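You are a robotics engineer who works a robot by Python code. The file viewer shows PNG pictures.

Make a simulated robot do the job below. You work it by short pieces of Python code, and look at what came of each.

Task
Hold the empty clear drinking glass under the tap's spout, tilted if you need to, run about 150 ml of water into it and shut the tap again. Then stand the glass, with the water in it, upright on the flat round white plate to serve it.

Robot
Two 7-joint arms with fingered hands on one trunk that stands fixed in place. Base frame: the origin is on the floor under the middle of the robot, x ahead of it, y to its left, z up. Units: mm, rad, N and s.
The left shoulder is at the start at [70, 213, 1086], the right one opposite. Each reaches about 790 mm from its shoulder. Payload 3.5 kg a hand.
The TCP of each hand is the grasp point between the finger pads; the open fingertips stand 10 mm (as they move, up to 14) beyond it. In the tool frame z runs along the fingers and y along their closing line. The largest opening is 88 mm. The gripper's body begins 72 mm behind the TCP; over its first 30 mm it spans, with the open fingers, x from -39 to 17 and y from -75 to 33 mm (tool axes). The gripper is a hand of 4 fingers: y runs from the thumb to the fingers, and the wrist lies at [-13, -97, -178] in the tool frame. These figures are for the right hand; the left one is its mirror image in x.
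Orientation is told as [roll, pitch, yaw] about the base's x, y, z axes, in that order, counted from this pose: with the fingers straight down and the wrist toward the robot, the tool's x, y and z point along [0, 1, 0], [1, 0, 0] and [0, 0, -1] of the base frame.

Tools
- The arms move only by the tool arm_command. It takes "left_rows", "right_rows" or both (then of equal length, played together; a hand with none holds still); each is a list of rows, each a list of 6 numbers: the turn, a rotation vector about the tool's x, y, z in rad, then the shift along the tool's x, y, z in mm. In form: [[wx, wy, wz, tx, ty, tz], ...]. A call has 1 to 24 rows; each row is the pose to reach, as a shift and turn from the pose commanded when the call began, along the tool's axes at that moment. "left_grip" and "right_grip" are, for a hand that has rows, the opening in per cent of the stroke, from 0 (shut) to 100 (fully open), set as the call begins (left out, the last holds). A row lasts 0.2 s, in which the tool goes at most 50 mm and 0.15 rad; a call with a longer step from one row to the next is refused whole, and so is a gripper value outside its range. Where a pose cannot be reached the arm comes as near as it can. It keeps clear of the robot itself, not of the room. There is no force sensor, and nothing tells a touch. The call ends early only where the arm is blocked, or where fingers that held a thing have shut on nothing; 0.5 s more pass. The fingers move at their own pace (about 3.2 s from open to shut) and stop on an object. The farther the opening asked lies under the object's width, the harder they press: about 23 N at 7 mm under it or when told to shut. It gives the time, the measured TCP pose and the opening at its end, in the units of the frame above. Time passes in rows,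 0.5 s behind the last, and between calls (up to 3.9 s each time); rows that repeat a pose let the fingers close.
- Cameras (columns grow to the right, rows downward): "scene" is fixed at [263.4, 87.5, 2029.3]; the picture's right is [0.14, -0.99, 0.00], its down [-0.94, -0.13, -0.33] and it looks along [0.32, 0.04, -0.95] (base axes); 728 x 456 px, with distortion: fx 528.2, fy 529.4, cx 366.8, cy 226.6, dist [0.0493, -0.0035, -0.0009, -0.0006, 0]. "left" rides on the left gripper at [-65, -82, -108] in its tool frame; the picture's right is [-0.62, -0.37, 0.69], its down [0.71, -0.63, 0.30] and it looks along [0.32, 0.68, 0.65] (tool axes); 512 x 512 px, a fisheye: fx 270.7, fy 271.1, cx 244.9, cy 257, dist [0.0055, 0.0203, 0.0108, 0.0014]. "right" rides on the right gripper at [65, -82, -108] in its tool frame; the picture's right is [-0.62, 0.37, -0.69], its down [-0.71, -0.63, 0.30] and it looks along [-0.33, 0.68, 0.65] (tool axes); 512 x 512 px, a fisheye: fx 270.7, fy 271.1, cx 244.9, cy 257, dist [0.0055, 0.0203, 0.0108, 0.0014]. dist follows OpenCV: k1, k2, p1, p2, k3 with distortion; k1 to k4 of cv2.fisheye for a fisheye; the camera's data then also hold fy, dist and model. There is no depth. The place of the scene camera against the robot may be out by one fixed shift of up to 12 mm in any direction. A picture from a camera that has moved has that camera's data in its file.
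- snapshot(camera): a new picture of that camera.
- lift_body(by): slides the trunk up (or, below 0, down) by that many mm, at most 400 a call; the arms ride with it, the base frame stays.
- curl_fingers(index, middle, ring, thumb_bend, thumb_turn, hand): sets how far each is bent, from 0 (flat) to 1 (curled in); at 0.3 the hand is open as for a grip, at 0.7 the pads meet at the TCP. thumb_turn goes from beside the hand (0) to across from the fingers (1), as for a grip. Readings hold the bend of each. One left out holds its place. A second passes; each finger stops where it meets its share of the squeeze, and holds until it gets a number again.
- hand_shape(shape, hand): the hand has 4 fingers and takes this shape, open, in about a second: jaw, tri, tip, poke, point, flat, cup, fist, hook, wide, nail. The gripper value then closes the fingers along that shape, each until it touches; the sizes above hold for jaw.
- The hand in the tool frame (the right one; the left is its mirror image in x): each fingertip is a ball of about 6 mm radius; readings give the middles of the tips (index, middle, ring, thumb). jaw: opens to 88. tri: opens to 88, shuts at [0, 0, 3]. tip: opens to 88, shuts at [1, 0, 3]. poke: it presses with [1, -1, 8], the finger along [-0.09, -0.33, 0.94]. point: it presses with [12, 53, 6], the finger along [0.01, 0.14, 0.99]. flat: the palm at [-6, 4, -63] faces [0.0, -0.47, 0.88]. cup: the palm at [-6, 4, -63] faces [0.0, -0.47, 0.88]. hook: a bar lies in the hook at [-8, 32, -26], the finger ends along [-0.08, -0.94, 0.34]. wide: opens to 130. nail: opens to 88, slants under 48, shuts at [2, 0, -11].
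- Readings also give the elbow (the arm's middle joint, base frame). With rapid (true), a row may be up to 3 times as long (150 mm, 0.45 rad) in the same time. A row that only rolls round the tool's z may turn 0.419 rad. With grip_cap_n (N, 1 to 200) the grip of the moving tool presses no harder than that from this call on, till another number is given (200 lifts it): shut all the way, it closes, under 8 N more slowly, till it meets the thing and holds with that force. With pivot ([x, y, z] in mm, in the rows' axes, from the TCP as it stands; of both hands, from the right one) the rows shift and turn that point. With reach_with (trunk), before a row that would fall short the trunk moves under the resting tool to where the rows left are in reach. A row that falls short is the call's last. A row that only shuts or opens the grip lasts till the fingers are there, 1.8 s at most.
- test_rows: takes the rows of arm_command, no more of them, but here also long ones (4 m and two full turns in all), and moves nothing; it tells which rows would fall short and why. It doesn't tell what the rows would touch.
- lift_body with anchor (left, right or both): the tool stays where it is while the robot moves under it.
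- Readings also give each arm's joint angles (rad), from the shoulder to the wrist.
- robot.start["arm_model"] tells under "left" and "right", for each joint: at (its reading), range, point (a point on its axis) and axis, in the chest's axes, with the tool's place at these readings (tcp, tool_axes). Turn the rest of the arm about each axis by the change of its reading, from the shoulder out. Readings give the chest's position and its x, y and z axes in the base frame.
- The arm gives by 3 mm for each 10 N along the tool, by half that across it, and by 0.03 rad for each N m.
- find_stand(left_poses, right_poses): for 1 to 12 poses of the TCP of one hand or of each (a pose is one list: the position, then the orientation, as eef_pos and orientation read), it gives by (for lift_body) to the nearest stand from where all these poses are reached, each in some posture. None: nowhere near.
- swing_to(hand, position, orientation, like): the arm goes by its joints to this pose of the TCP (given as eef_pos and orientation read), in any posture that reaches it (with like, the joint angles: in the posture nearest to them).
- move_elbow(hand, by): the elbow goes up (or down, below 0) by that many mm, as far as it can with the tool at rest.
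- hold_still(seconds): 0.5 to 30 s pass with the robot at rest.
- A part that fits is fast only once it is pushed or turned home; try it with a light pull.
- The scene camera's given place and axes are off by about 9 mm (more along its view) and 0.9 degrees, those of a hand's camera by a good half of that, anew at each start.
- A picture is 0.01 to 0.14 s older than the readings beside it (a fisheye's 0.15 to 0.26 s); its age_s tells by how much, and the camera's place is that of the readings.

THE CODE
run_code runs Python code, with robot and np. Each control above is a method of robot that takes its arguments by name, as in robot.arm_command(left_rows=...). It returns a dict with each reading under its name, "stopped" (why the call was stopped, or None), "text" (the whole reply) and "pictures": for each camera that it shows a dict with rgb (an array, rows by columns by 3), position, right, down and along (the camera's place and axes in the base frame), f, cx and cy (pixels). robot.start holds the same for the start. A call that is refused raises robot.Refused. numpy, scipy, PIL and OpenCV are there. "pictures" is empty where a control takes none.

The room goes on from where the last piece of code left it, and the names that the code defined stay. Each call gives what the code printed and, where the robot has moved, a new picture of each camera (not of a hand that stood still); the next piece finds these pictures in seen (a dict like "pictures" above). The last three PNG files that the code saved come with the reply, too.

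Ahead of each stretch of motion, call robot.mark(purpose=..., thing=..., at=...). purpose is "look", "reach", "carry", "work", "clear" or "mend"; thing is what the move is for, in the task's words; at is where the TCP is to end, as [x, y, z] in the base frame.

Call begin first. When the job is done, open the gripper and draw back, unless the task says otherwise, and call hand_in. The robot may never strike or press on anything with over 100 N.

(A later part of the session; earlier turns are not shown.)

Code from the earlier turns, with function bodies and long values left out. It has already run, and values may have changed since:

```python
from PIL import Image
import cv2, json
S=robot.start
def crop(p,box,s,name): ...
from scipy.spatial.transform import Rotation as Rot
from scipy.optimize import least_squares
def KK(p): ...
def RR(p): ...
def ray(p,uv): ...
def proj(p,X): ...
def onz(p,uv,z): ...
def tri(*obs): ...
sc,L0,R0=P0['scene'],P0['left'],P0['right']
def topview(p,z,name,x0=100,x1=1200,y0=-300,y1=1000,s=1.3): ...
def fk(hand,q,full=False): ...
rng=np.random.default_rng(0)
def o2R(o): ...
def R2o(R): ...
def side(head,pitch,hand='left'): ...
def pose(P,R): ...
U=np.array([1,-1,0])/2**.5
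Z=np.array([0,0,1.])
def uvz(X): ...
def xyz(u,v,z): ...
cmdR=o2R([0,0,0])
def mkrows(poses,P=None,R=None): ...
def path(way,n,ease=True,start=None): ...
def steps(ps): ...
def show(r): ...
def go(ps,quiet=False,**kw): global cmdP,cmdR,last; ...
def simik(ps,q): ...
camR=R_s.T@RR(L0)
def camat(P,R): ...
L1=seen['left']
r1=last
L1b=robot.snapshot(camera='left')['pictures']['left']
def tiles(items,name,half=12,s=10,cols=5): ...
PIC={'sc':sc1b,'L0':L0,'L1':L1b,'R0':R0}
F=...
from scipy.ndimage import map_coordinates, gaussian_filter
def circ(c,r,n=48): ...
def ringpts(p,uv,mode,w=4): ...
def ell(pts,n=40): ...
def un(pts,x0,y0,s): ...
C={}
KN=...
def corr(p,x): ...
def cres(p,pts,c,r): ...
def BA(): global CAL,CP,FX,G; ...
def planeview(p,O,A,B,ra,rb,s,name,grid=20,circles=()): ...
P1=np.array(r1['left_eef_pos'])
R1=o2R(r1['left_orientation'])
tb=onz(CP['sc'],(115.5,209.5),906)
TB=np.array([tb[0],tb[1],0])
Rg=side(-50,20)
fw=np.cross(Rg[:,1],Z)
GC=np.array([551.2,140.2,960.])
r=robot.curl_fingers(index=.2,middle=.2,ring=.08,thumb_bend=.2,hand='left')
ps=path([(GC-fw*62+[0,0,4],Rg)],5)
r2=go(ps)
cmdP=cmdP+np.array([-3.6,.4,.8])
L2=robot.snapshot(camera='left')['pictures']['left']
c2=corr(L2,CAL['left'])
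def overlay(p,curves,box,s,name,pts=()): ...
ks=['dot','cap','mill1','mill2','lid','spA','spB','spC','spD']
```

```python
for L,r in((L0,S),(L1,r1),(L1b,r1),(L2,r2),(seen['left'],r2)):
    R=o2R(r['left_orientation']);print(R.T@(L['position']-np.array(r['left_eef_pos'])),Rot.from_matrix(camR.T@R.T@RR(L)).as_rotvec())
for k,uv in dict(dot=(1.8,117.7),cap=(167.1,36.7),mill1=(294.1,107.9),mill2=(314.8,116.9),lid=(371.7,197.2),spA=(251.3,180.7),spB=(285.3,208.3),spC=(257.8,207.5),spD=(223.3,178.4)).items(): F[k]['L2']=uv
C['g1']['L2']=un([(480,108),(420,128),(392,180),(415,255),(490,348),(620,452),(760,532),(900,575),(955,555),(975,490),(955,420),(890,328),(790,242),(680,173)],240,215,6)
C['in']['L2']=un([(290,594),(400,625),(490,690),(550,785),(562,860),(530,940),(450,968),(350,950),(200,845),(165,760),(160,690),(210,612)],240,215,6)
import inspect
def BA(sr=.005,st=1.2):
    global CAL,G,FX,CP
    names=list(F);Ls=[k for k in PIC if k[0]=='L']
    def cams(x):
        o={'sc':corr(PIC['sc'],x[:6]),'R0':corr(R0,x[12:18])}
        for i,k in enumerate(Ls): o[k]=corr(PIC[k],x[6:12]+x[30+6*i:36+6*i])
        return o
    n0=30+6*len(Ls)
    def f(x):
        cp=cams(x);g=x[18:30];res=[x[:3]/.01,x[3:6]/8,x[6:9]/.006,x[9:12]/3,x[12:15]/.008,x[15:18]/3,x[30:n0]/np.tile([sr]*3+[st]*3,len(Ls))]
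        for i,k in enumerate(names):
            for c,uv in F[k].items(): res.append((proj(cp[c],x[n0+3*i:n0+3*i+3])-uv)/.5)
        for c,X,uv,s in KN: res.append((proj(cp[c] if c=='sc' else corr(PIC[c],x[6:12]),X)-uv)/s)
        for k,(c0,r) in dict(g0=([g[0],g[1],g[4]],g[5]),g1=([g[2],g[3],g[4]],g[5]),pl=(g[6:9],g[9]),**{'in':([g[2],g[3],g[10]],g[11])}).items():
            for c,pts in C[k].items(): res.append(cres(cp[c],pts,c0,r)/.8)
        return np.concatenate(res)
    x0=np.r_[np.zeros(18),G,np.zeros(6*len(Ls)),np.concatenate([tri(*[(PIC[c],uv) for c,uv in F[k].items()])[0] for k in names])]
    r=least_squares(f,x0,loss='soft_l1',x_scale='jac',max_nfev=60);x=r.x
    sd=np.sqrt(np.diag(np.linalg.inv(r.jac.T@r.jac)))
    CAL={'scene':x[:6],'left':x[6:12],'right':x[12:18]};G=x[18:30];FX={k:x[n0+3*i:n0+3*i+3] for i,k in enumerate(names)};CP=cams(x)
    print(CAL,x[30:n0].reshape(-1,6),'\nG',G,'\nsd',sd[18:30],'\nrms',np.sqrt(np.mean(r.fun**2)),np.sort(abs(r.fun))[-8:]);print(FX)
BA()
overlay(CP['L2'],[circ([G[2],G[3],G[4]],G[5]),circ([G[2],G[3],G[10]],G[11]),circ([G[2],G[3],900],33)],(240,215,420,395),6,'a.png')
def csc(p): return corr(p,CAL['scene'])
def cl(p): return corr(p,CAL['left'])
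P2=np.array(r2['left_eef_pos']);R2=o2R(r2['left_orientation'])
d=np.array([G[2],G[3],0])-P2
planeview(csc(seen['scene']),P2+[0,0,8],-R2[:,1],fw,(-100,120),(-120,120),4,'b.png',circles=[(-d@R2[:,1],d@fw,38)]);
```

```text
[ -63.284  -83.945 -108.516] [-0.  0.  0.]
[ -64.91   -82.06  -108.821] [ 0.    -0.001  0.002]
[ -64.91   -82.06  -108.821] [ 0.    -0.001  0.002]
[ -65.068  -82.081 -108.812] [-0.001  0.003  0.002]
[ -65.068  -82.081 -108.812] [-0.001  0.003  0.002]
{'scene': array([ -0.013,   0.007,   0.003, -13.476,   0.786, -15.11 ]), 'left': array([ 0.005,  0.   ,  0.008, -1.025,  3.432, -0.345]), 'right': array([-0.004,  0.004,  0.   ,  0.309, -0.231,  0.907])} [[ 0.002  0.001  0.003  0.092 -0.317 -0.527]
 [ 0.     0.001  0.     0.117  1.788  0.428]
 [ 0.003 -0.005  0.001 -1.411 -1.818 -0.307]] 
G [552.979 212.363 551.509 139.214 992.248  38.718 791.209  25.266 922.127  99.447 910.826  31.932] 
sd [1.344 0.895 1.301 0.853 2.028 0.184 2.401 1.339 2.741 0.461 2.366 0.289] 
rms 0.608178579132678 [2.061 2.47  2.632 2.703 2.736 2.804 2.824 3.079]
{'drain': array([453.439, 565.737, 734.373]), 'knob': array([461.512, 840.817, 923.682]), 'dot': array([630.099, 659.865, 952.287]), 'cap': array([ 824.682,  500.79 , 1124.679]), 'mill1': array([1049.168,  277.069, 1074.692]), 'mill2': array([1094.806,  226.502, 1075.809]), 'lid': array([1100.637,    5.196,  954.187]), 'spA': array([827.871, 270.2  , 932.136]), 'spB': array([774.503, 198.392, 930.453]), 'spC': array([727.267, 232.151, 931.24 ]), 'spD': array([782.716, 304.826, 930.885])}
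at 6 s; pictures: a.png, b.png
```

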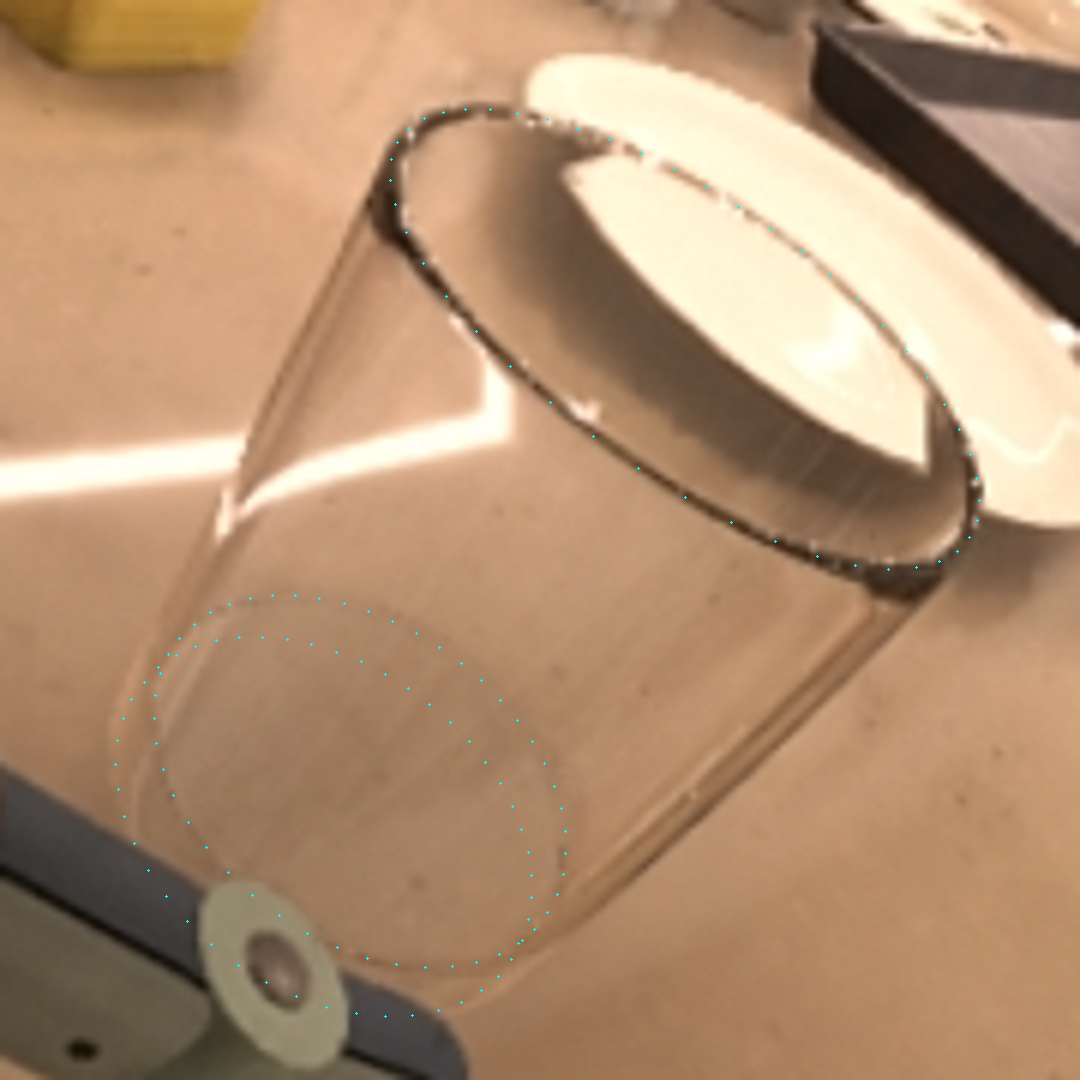

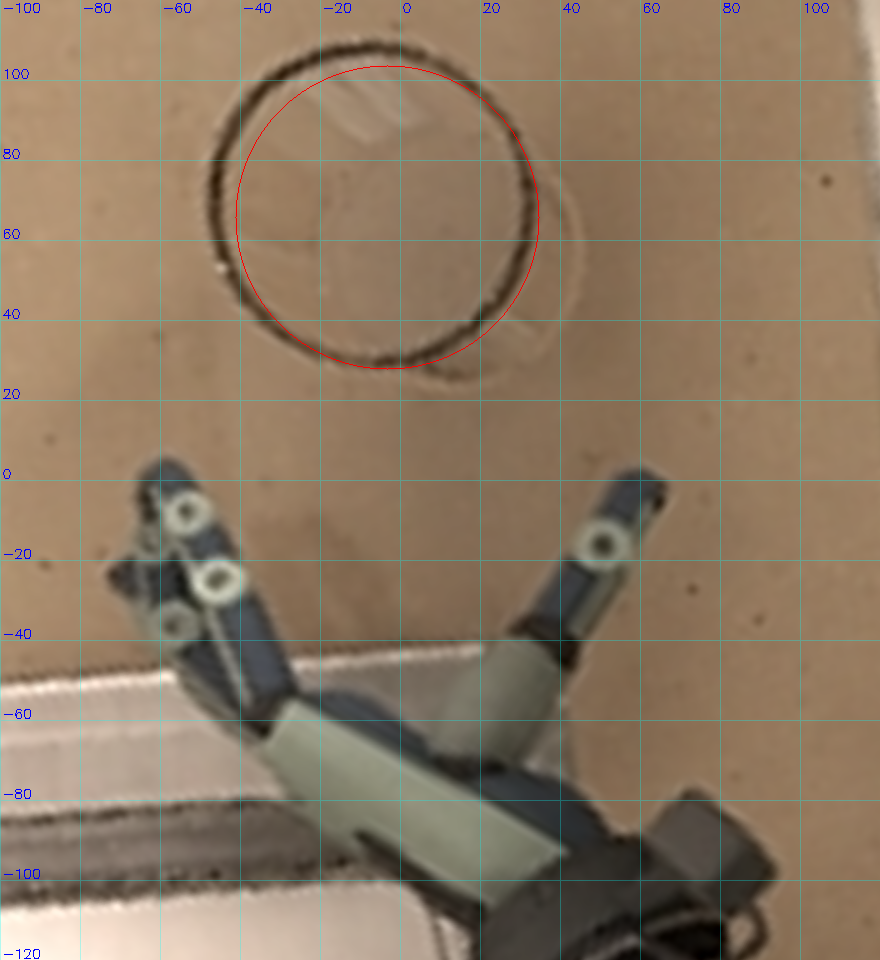

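```python
GC=np.array([G[2],G[3],957.])
ps=path([(GC-fw*3-Rg[:,1]*1,Rg)],5)
go(ps)
r3=robot.curl_fingers(index=.7,middle=.7,thumb_bend=.7,hand='left');show(r3);print(r3['text'])
```

```text
t 7.5 stop None P [550.1, 140.6, 956.4] err [ 1.286 -0.269 -0.6  ] rot err [-0.002  0.001 -0.002] gap 101.7 
 bend [0.21, 0.2, 0.08, 0.15, 1.0] tips [[-6.9, 59.4, -1.6], [9.2, 63.9, 1.7], [26.6, 74.8, -12.5], [1.0, -56.2, -2.3]] 
 q [2.381, 0.108, -0.105, 2.246, -0.698, 1.042, 0.627] elbow [292.1, 246.3, 1278.7] chest [2.5, 0.8, 1086.3]
t 8.7 stop None P [548.8, 140.6, 957.4] err [-0.014 -0.269  0.4  ] rot err [-0.    -0.003 -0.008] gap 71.0 
 bend [0.34, 0.35, 0.08, 0.33, 0.99] tips [[-9.2, 46.2, 3.1], [11.0, 43.1, 6.5], [26.6, 74.8, -12.5], [2.3, -40.7, 4.2]] 
 q [2.381, 0.11, -0.105, 2.248, -0.703, 1.04, 0.625] elbow [292.1, 246.3, 1278.7] chest [3.0, -0.4, 1085.3]
clock: 8.7
left_eef_pos: [548.8, 140.6, 957.4]
left_orientation: [-1.225, 0.007, 0.701]
left_finger_gap: 71.0
left_shape: fingers
left_bend: [0.34, 0.35, 0.08, 0.33, 0.99]
left_fingertips: [[-9.2, 46.2, 3.1], [11.0, 43.1, 6.5], [26.6, 74.8, -12.5], [2.3, -40.7, 4.2]]
left_joint angles: [2.381, 0.11, -0.105, 2.248, -0.703, 1.04, 0.625]
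left_elbow: [292.1, 246.3, 1278.7]
right_eef_pos: [507.7, -324.9, 1232.5]
right_orientation: [0.001, 0.001, -0.001]
right_finger_gap: 87.8
right_shape: jaw
right_bend: [0.3, 0.3, 0.3, 0.3, 0.97]
right_fingertips: [[4.7, 48.5, 1.6], [-9.4, 50.2, 3.3], [-23.3, 50.3, -0.1], [0.2, -49.5, 1.3]]
right_joint angles: [2.965, 0.428, 0.372, 1.283, 0.948, -0.862, -0.853]
right_elbow: [145.8, -326.2, 1349.8]
trunk travel left (down, up): [-649.0, 191.0]
chest position: [3.0, -0.4, 1085.3]
chest axes: [[1.0, -0.0001, -0.0022], [0.0001, 1.0, 0.0007], [0.0022, -0.0007, 1.0]]
at 9 s; pictures: scene, left
```

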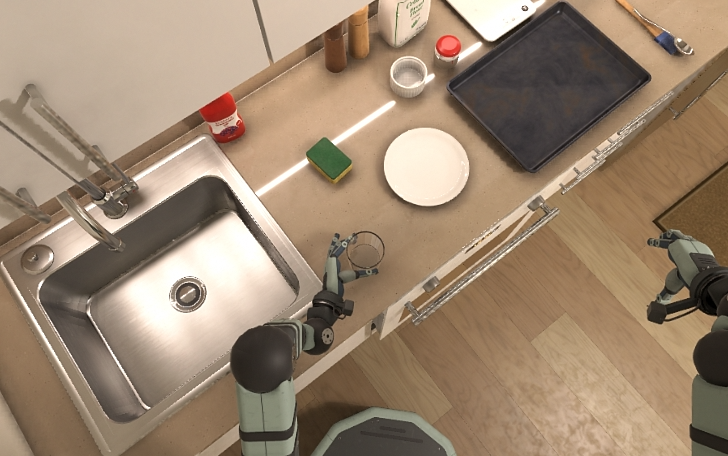

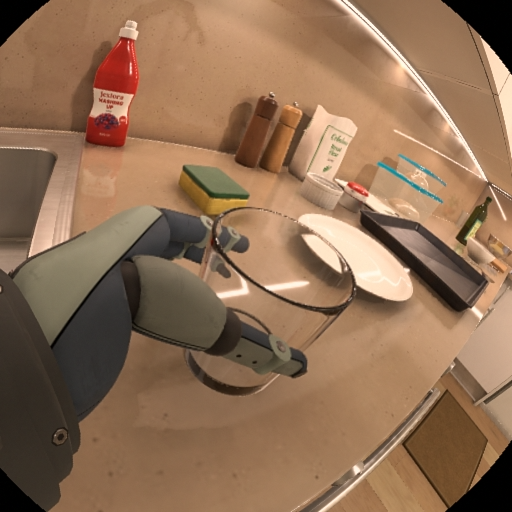

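```python
c3=cl(seen['left']);s3=csc(seen['scene'])
P3=np.array(r3['left_eef_pos']);R3=o2R(r3['left_orientation'])
overlay(c3,[circ([G[2],G[3],G[4]],G[5]),circ([G[2],G[3],G[10]],G[11])],(170,190,380,410),5,'a.png')
planeview(s3,P3+[0,0,8],-R3[:,1],fw,(-100,120),(-120,80),4,'b.png',circles=[(-1,3,38)]);
```

```text
at 9 s; pictures: a.png, b.png
```

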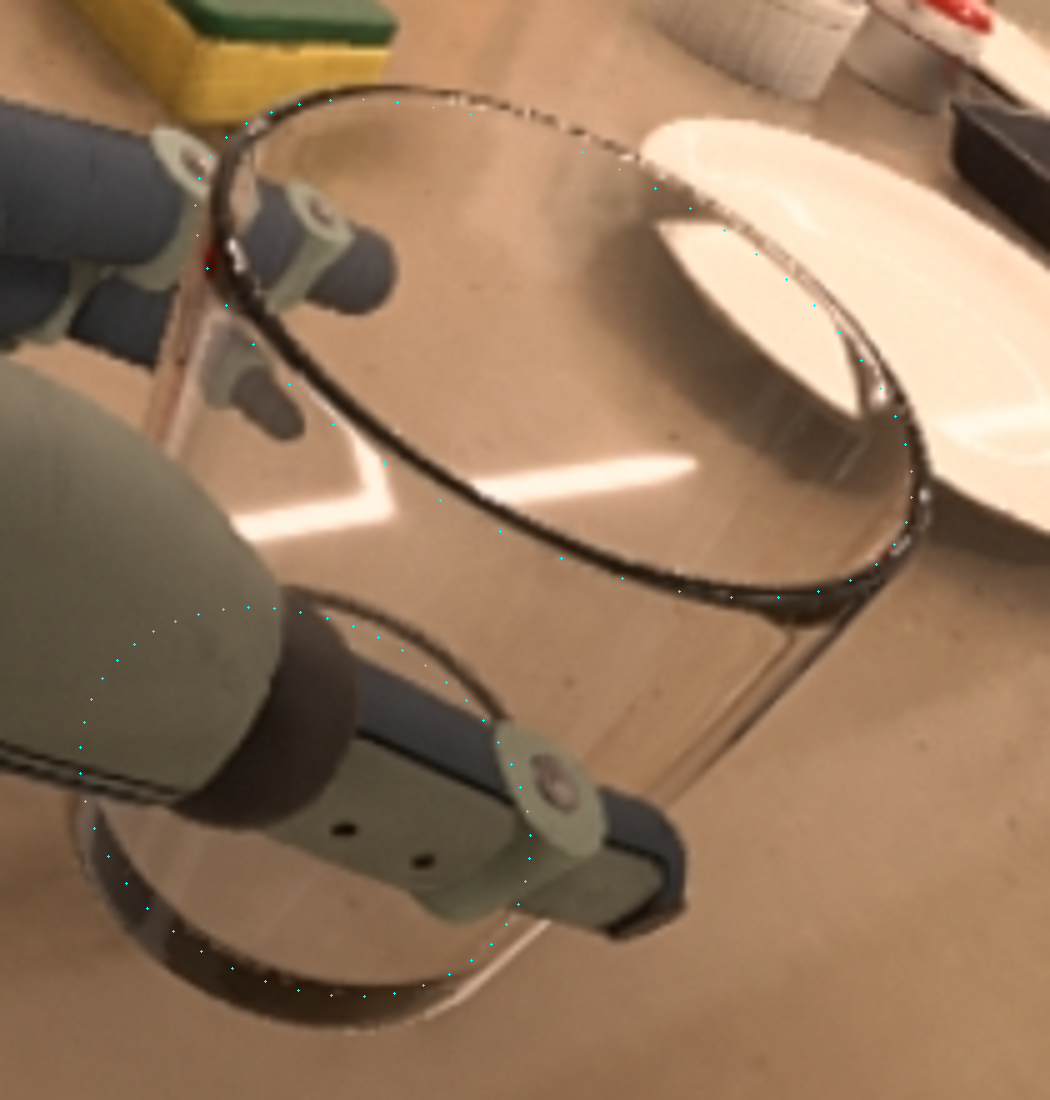

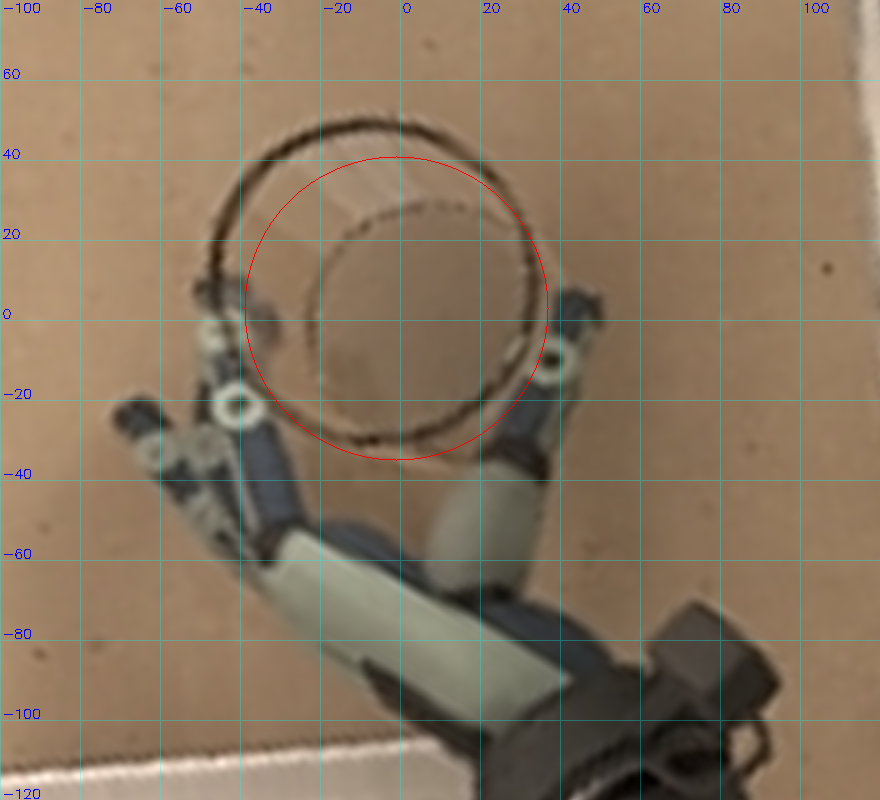

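```python
RRIM=G[5];RIN=G[11];HIN=G[4]-G[10]
def toolcam(c,r):
    P=np.array(r['left_eef_pos']);R=o2R(r['left_orientation']);o=dict(c);o['position']=R.T@(c['position']-P);M=R.T@RR(c);o['right'],o['down'],o['along']=M.T;return o
TC=toolcam(c3,r3)
def tcam(p): o=dict(TC);o['rgb']=p['rgb'];return o
def circ3(c,n,r,N=60):
    n=np.array(n)/np.linalg.norm(n);a=np.cross(n,[0,1,0]);a/=np.linalg.norm(a);b=np.cross(n,a);t=np.arange(N)*2*np.pi/N
    return np.array(c)+r*(np.cos(t)[:,None]*a+np.sin(t)[:,None]*b)
def cres3(p,pts,c,n,r):
    uv=proj(p,circ3(c,n,r,360));d=np.linalg.norm(pts[:,None]-uv[None],axis=2);k=d.argmin(1)
    t=uv[(k+1)%360]-uv[k-1];t/=np.linalg.norm(t,axis=1,keepdims=True);e=pts-uv[k];return e[:,0]*t[:,1]-e[:,1]*t[:,0]
def nrm(x): v=np.array([-1,x[3],x[4]]);return v/np.linalg.norm(v)
def fitglass(p,x0,floor=None,w=4):
    t=tcam(p);x=np.array(x0)
    for ww in (w,2.5):
        pts=ringpts(t,proj(t,circ3(x[:3],nrm(x),RRIM,60)),'dark',ww)
        def f(x):
            r=[cres3(t,pts,x[:3],nrm(x),RRIM)]
            if floor is not None: r.append(cres3(t,floor,x[:3]-HIN*nrm(x),nrm(x),RIN))
            return np.concatenate(r)
        r=least_squares(f,x,loss='soft_l1',f_scale=.5,x_scale=[1,1,1,.02,.02]);x=r.x
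    return x,np.median(abs(r.fun))
fl=un([(300,590),(400,625),(490,705),(440,985),(340,990),(240,960),(150,890),(105,810)],170,190,5)
x0=np.r_[R3.T@(np.array([G[2],G[3],G[4]])+fw*2-P3),0,-.364]
GX,e=fitglass(seen['left'],x0,None,5);print(GX,e,R3@nrm(GX),P3+R3@GX[:3])
GX2,e=fitglass(seen['left'],x0,fl,5);print(GX2,e,R3@nrm(GX2),P3+R3@GX2[:3])
overlay(tcam(seen['left']),[circ3(GX2[:3],nrm(GX2),RRIM),circ3(GX2[:3]-HIN*nrm(GX2),nrm(GX2),RIN)],(170,190,380,410),5,'a.png')
TB=np.array([*onz(CP['L1'],(25,169.5),904)[:2],0]);print(TB,onz(CP['sc'],(115.5,209.5),904))
TB=np.array([598.,710.5,0])
SP=tri((CP['sc'],(121.5,247)),(CP['L0'],(167,356)));print(SP,uvz(SP[0]),'dot',uvz(FX['dot']));SP=SP[0]
lt=tri((CP['L1'],(70.5,79)),(CP['L2'],(13.5,51)),(CP['sc'],(112.5,162.5)));print('lever top',uvz(lt[0]),lt[1])
def W(u,v,z,h,p=20): return (xyz(u,v,z),side(h,p))
toSp=path([(cmdP+[0,8,45],side(-47,20)),W(150,-330,1025,10),W(45,-235,1023,38),W(4,-195,1021,42)],20)
print(steps(toSp));print(robot.test_rows(left_rows=mkrows(toSp))['text'])
toLv=path([W(30,-217,1023,42),W(60,-229,1026,41),W(99,-212,1032,38),W(124,-185,1040,28),W(135,-120,1058,10),W(135,-55,1064,5)],12,start=toSp[-1])
for q,pts,e in simik(toSp+toLv,r3['left_joint angles'])[1::2]: print(q,uvz(pts[3]).round(),uvz(pts[4]).round(),uvz(pts[5]).round(),round(e,1))
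print(robot.test_rows(left_rows=mkrows(toSp[1::2]+toLv+[W(140,-21,1064,5),W(180,-21,1064,5)]))['text'])
```

```text
[-34.859   1.489  -7.321  -0.027  -0.352] 0.5696887518345626 [-0.009 -0.018  1.   ] [553.305 137.954 992.666]
[-34.962   1.258  -7.522  -0.024  -0.354] 0.770583300936655 [-0.009 -0.014  1.   ] [553.03  137.924 992.833]
[598.631 708.461   0.   ] [595.591 711.667 904.   ]
(array([ 466.399,  574.768, 1102.993]), array([0.816, 0.816])) [   2.921 -189.033 1102.993] dot [ 58.501 -13.107 952.287]
lever top [  67.994    1.105 1056.911] [1.19  0.893 0.395]
(np.float64(30.915455604081696), 0.11335426487640098)
every row is in reach
left fingertips at the last pose, as now bent (base frame): [[438.0, 608.0, 1028.0], [437.0, 603.0, 1008.0], [398.0, 612.0, 1001.0], [493.0, 542.0, 1018.0]]
[ 2.568  0.064 -0.053  2.294 -0.394  0.974  0.936] [  93. -580. 1318.] [ 154. -517. 1112.] [ 188. -522. 1048.] 0.1
[ 2.645 -0.02   0.009  2.347 -0.029  0.996  1.34 ] [  99. -611. 1332.] [ 164. -545. 1129.] [ 180. -531. 1060.] 0.1
[ 2.677 -0.229  0.042  2.425  0.403  0.964  1.956] [ 135. -663. 1330.] [ 176. -585. 1125.] [ 164. -544. 1066.] 0.1
[ 2.659 -0.401  0.018  2.491  0.645  0.839  2.399] [ 167. -699. 1313.] [ 175. -607. 1110.] [ 148. -552. 1071.] 0.0
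[ 2.627 -0.401  0.002  2.513  0.8    0.68   2.593] [ 171. -694. 1309.] [ 169. -607. 1103.] [ 137. -549. 1073.] 0.2
[ 2.584 -0.375 -0.074  2.474  0.831  0.529  2.644] [ 173. -679. 1305.] [ 168. -588. 1101.] [ 131. -532. 1074.] 0.0
[ 2.524 -0.312 -0.16   2.365  0.85   0.369  2.627] [ 170. -653. 1300.] [ 172. -555. 1100.] [ 133. -499. 1074.] 0.0
[ 2.446 -0.221 -0.259  2.204  0.869  0.211  2.579] [ 165. -619. 1291.] [ 173. -508. 1097.] [ 132. -454. 1073.] 0.0
[ 2.374 -0.102 -0.372  2.04   0.858  0.153  2.493] [ 150. -580. 1280.] [ 158. -453. 1095.] [ 113. -402. 1072.] 0.0
[ 2.336 -0.017 -0.442  1.941  0.827  0.16   2.426] [ 136. -556. 1272.] [ 139. -420. 1095.] [  92. -371. 1070.] 0.0
[ 2.357 -0.107 -0.366  1.996  0.876  0.086  2.491] [ 153. -579. 1276.] [ 166. -448. 1095.] [ 122. -396. 1072.] 0.0
[ 2.343 -0.183 -0.302  1.888  0.882 -0.011  2.442] [ 171. -595. 1270.] [ 209. -456. 1100.] [ 172. -396. 1080.] 0.0
[ 2.36  -0.137 -0.343  1.835  0.754  0.149  2.304] [ 159. -586. 1275.] [ 199. -436. 1115.] [ 166. -377. 1089.] 0.0
[ 2.397 -0.027 -0.438  1.784  0.509  0.346  2.069] [ 130. -566. 1286.] [ 160. -402. 1137.] [ 134. -345. 1101.] 0.0
[ 2.361  0.108 -0.54   1.59   0.245  0.373  1.837] [ 102. -534. 1276.] [ 122. -350. 1151.] [ 109. -292. 1110.] 0.0
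[ 2.282  0.203 -0.576  1.373  0.134  0.3    1.756] [  89. -507. 1255.] [ 106. -310. 1151.] [  99. -249. 1113.] 0.0
every row is in reach
left fingertips at the last pose, as now bent (base frame): [[714.0, 615.0, 1071.0], [710.0, 612.0, 1051.0], [684.0, 641.0, 1044.0], [718.0, 529.0, 1061.0]]
at 9 s; pictures: scene, a.png
```

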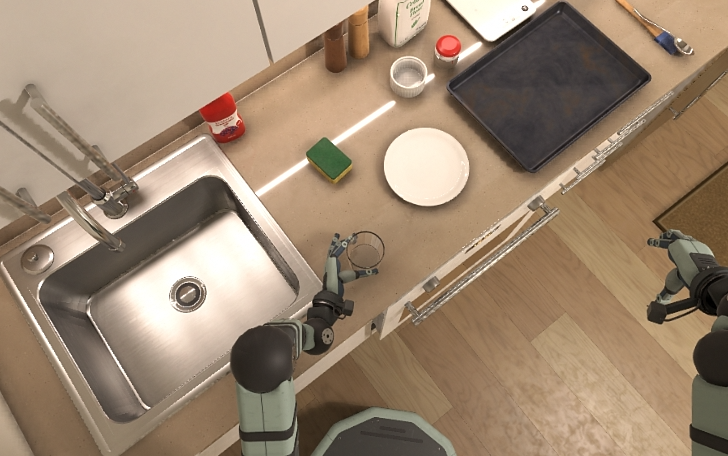

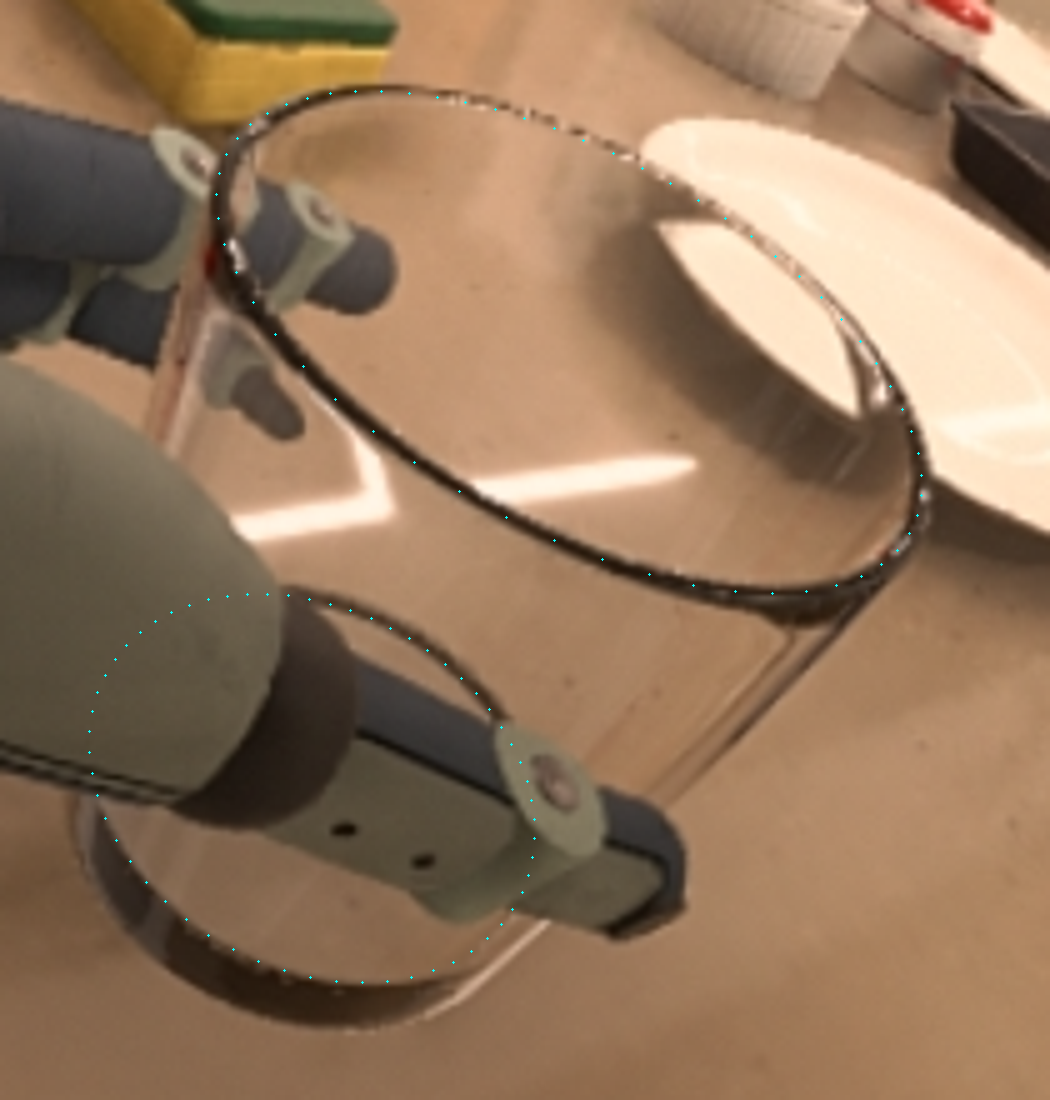

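```python
robot.mark(purpose='carry',thing='empty clear drinking glass, to under the spout',at=[463,570,1021])
r=robot.curl_fingers(ring=0,hand='left');show(r)
r4=go(path([(cmdP+[0,2,24],cmdR)],3))
p=robot.snapshot(camera='left')['pictures']['left']
print(GX,fitglass(p,GX))
```

```text
t 9.6 stop None P [548.8, 140.6, 957.5] err [-0.014 -0.269  0.5  ] rot err [ 0.002 -0.004 -0.012] gap 71.0 
 bend [0.34, 0.35, 0.0, 0.05, 1.0] tips [[-9.2, 46.2, 3.1], [11.0, 43.1, 6.5], [27.4, 81.1, -20.1], [2.3, -40.7, 4.2]] 
 q [2.382, 0.112, -0.105, 2.248, -0.7, 1.038, 0.63] elbow [295.7, 249.1, 1278.4] chest [3.1, -0.4, 1085.2]
t 10.7 stop None P [548.3, 142.5, 980.5] err [-0.514 -0.369 -0.5  ] rot err [ 0.001  0.001 -0.004] gap 70.3 
 bend [0.34, 0.34, 0.0, 0.04, 1.0] tips [[-10.2, 44.8, 4.0], [11.2, 44.9, 6.2], [27.4, 81.1, -20.1], [8.5, -37.4, 2.8]] 
 q [2.482, 0.106, -0.094, 2.278, -0.599, 0.99, 0.717] elbow [270.2, 246.2, 1301.5] chest [2.8, -0.3, 1086.3]
[-34.859   1.489  -7.321  -0.027  -0.352] (array([-34.706,   1.601,  -8.447,   0.048,  -0.358]), np.float64(1.4508832991971845))
at 11 s; pictures: scene, left
```

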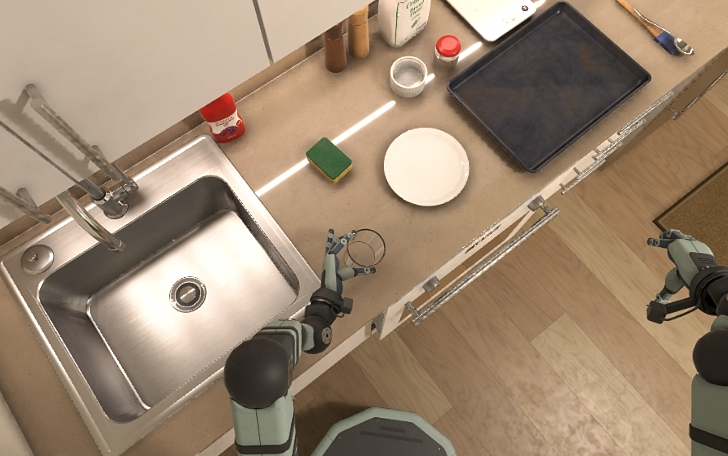

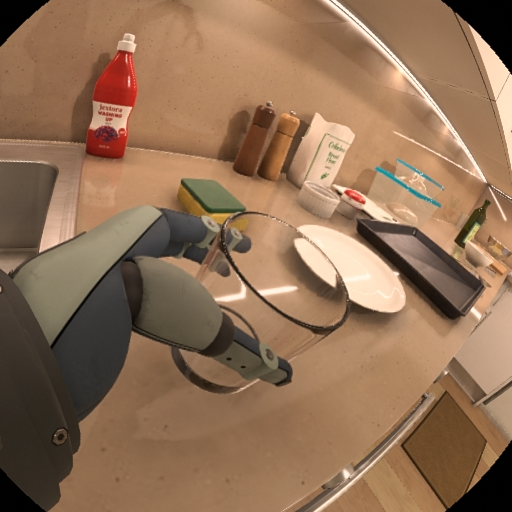

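```python
from scipy.optimize import minimize
def fitglass2(p,x0,ns=4000,sd=(2.5,4,4,.1,.1)):
    t=tcam(p);g=np.array(p['rgb']).astype(float).mean(2)
    bh=cv2.morphologyEx(g,cv2.MORPH_BLACKHAT,cv2.getStructuringElement(cv2.MORPH_ELLIPSE,(9,9)));bh=np.minimum(bh,60)
    def cost(x,im): 
        uv=proj(t,circ3(x[:3],nrm(x),RRIM,90));return -map_coordinates(im,(uv[:,1],uv[:,0]),order=1).mean()
    b3=gaussian_filter(bh,3);b1=gaussian_filter(bh,1);sd=np.array(sd)
    xs=np.r_[[x0],x0+rng.normal(size=(ns,5))*sd];cs=np.array([cost(x,b3) for x in xs]);best=None
    for k in np.argsort(cs)[:5]:
        y=minimize(lambda y:cost(y*sd,b3),xs[k]/sd,method='Powell').x
        r=minimize(lambda y:cost(y*sd,b1),y,method='Nelder-Mead')
        if best is None or r.fun<best.fun: best=r
    return best.x*sd,best.fun
def gover(p,x,name='a.png',lv=()):
    return overlay(tcam(p),[circ3(x[:3],nrm(x),RRIM),circ3(x[:3]-HIN*nrm(x),nrm(x),RIN)]+list(lv),(160,190,380,410),4.5,name)
g4,e=fitglass2(seen['left'],GX);print(g4,e,'lean fwd,left',(cmdR@nrm(g4))@fw,(cmdR@nrm(g4))@cmdR[:,1]);gover(seen['left'],g4)
r=robot.hold_still(seconds=2);show(r)
p=robot.snapshot(camera='left')['pictures']['left'];g5,e=fitglass2(p,g4,200);print(g5,e);gover(p,g5,'b.png');
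```

```text
[-31.051  -2.527  -3.468  -0.138  -0.219] -39.869853835069925 lean fwd,left 0.13147219845622038 -0.13402926756796926
t 12.7 stop None P [548.4, 142.6, 980.4] err [-0.414 -0.269 -0.6  ] rot err [ 0.001  0.001 -0.004] gap 70.3 
 bend [0.34, 0.34, 0.0, 0.04, 1.0] tips [[-10.2, 44.8, 4.0], [11.2, 44.9, 6.2], [27.4, 81.1, -20.1], [8.5, -37.4, 2.8]] 
 q [2.482, 0.106, -0.094, 2.278, -0.6, 0.991, 0.717] elbow [271.2, 247.9, 1299.7] chest [2.9, -0.3, 1086.3]
[-31.027  -2.601  -3.498  -0.14   -0.219] -39.653993407213235
at 13 s; pictures: scene, a.png, b.png
```

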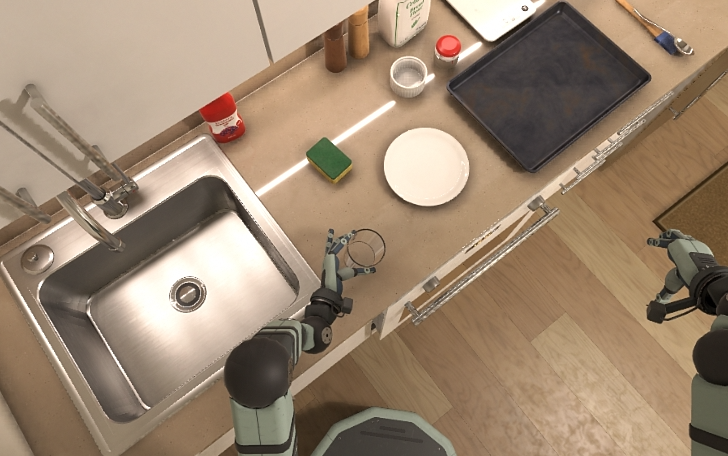

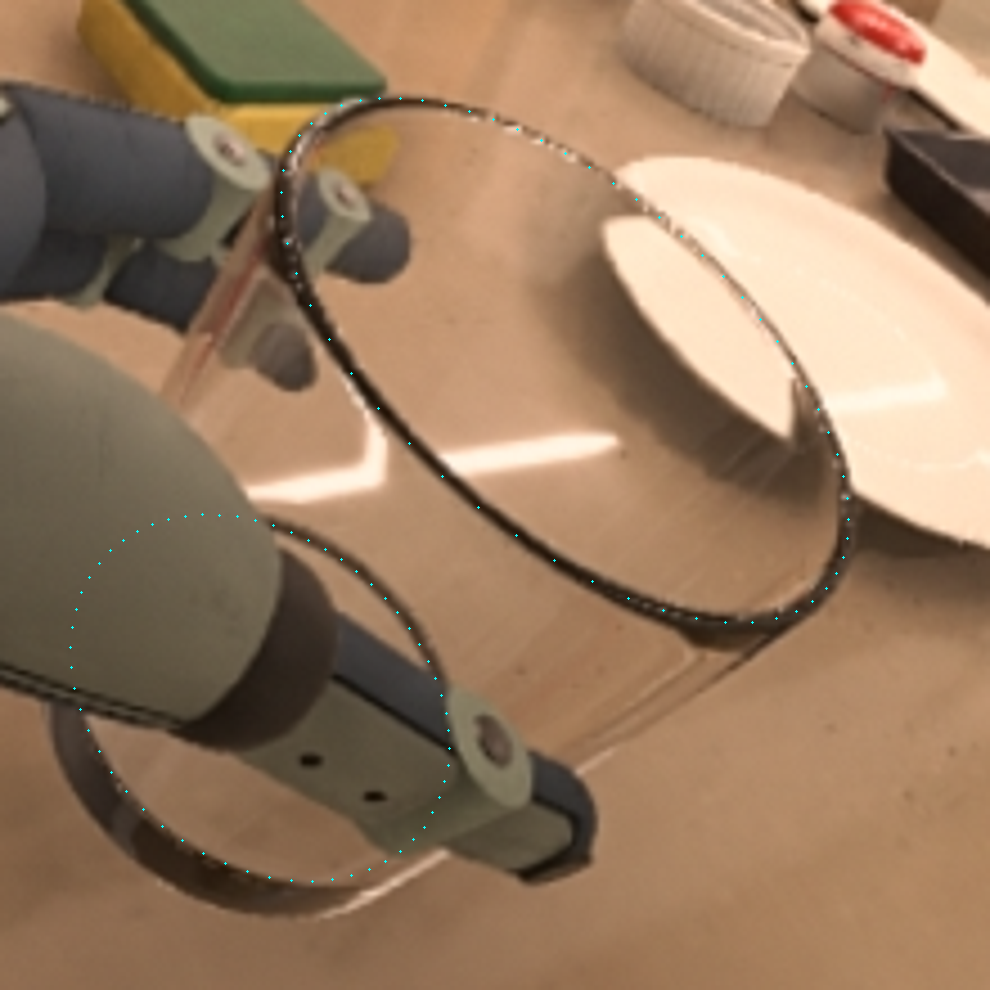

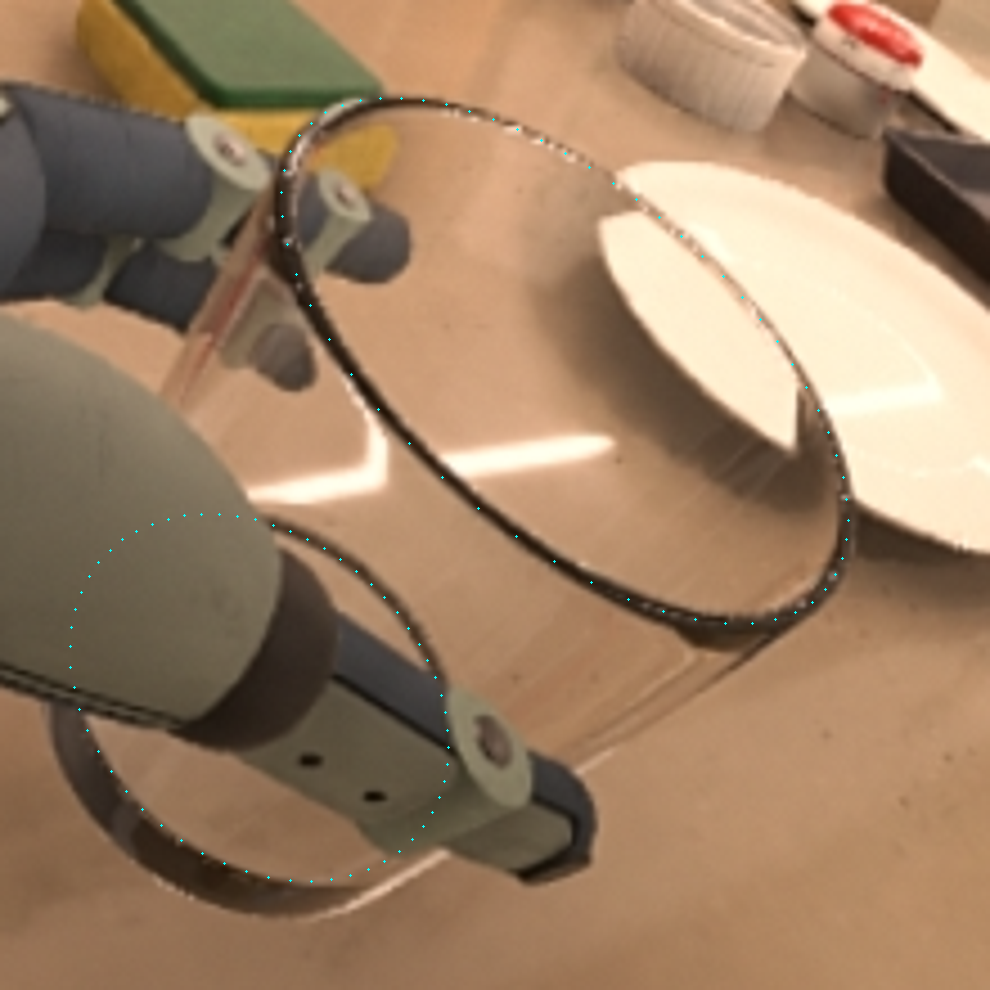

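```python
def align(a,b):
    a=a/np.linalg.norm(a);b=b/np.linalg.norm(b);c=np.cross(a,b);s=np.linalg.norm(c)
    return Rot.from_rotvec(c/(s+1e-12)*np.arctan2(s,a@b)).as_matrix()
UP0=side(0,20).T@Z
Rc=align(nrm(g5),UP0)
def W(u,v,z,h): return (xyz(u,v,z),side(h,20)@Rc)
Rs=side(38,20)@Rc;print(Rs@nrm(g5),'tcp for spout',uvz(SP-[0,0,45]-Rs@g5[:3]))
toSp=path([(cmdP+[3,25,35],side(-46,20)@Rc),W(190,-300,1027,-15),W(55,-228,1027,25),W(1,-197,1027,38)],19)
print(steps(toSp));t=robot.test_rows(left_rows=mkrows(toSp))['text'];print(t)
for q,pts,e in simik(toSp,r['left_joint angles'])[1::2]: print(q,uvz(pts[3]).round(),uvz(pts[4]).round(),uvz(pts[5]).round(),round(e,1))
if t.startswith('every'):
    robot.mark(purpose='carry',thing='empty clear drinking glass, to under the spout',at=toSp[-1][0].round().tolist())
    r6=go(toSp)
```

```text
[ 0. -0.  1.] tcp for spout [   4.128 -192.429 1026.87 ]
(np.float64(39.00156083109285), 0.10991766015670407)
every row is in reach
left fingertips at the last pose, as now bent (base frame): [[438.0, 611.0, 1029.0], [437.0, 607.0, 1009.0], [393.0, 617.0, 994.0], [485.0, 540.0, 1023.0]]
[ 2.538  0.16  -0.104  2.277 -0.594  0.941  0.824] [  76. -556. 1309.] [ 135. -497. 1102.] [ 180. -510. 1047.] 0.0
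[ 2.606  0.222 -0.18   2.298 -0.584  0.889  0.895] [  49. -554. 1318.] [ 109. -487. 1114.] [ 157. -495. 1060.] 0.0
[ 2.676  0.257 -0.304  2.342 -0.511  0.923  0.979] [  26. -558. 1327.] [  76. -483. 1122.] [ 120. -483. 1065.] 0.0
[ 2.712  0.227 -0.389  2.36  -0.29   0.987  1.236] [  24. -569. 1334.] [  61. -483. 1131.] [  89. -471. 1066.] 0.1
[ 2.683  0.139 -0.36   2.352  0.139  0.996  1.729] [  50. -580. 1335.] [  80. -489. 1133.] [  77. -464. 1066.] 0.1
[ 2.588  0.029 -0.319  2.327  0.541  0.899  2.235] [  91. -586. 1323.] [ 108. -494. 1119.] [  76. -458. 1066.] 0.1
[ 2.511 -0.021 -0.321  2.274  0.735  0.729  2.494] [ 114. -584. 1309.] [ 122. -488. 1107.] [  80. -447. 1066.] 0.0
[ 2.457 -0.005 -0.349  2.183  0.818  0.552  2.58 ] [ 119. -572. 1298.] [ 126. -468. 1100.] [  80. -424. 1066.] 0.0
[ 2.407  0.051 -0.396  2.057  0.853  0.405  2.58 ] [ 112. -553. 1287.] [ 121. -436. 1096.] [  72. -392. 1066.] 0.0
t 17.6 stop None P [461.6, 569.8, 1024.2] err [ 2.193 -0.693 -2.8  ] rot err [-0.     0.002  0.   ] gap 70.2 
 bend [0.34, 0.34, 0.0, 0.04, 1.0] tips [[-10.2, 44.8, 4.0], [10.8, 44.9, 4.8], [27.4, 81.1, -20.1], [10.6, -38.8, 3.1]] 
 q [2.409, 0.094, -0.386, 2.025, 0.888, 0.386, 2.564] elbow [287.7, 251.6, 1287.0] chest [3.9, -0.7, 1084.6]
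at 18 s; pictures: scene, left
```

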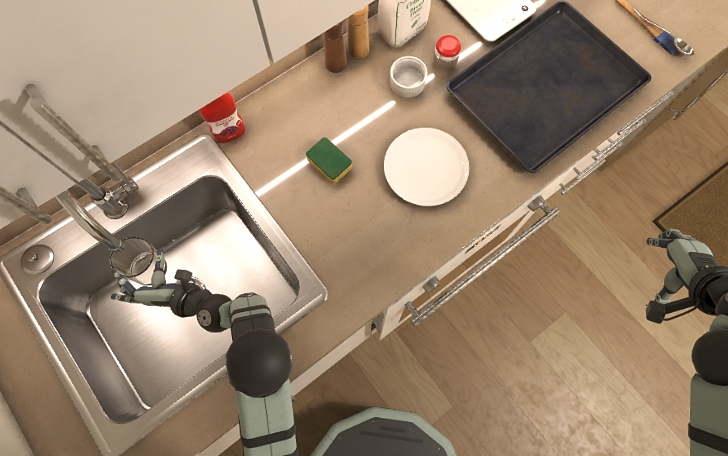

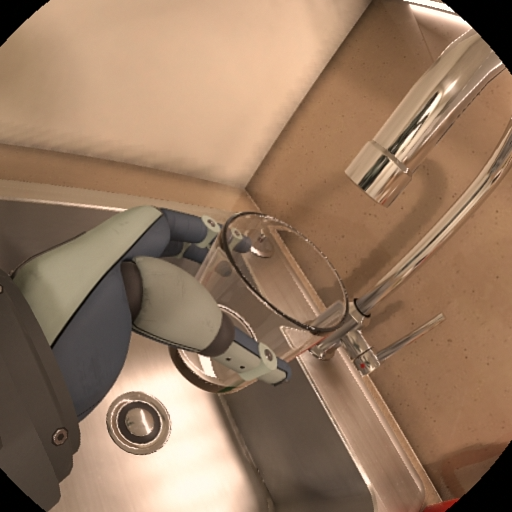

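```python
L6=robot.snapshot(camera='left')['pictures']['left'];S6=robot.snapshot(camera='scene')['pictures']['scene'];c6=cl(L6)
g6,e=fitglass2(L6,g5,300);print(g6,e)
P6=np.array(r6['left_eef_pos']);R6=o2R(r6['left_orientation']);print('rim',uvz(P6+R6@g6[:3]),R6@nrm(g6))
sp=tri((CP['sc'],(121.5,247)),(CP['L0'],(167,356)),(c6,(365.5,189.5)));print('spout',uvz(sp[0]),sp[1])
lt=tri((CP['L1'],(70.5,79)),(CP['L2'],(13.5,51)),(CP['sc'],(112.5,162.5)),(c6,(442.5,317)));print('lever top',uvz(lt[0]),lt[1],proj(c6,lt[0]))
print(proj(c6,FX['dot']),proj(c6,FX['drain']),proj(c6,FX['knob']))
crop(L6,(300,280,460,400),7,'a.png')
overlay(c6,[sp[0]-np.arange(0,140,4)[:,None]*Z,circ3(P6+R6@g6[:3],R6@nrm(g6),RRIM)],(150,100,450,410),3.3,'b.png',pts=[P6+R6@g6[:3]])
planeview(c6,TB,U,Z,(-40,140),(890,1110),4,'c.png');
```

```text
[-30.2    -1.891  -1.111  -0.15   -0.211] -30.267071064916454
rim [   1.609 -190.293 1053.914] [ 0.013 -0.002  1.   ]
spout [   3.5   -190.935 1105.545] [0.949 1.514 0.864]
lever top [  67.92     1.189 1056.653] [1.339 0.727 0.436 0.574] [443.001 316.771]
[361.805 365.205] [136.911 421.378] [260.091 233.029]
at 18 s; pictures: a.png, b.png, c.png
```

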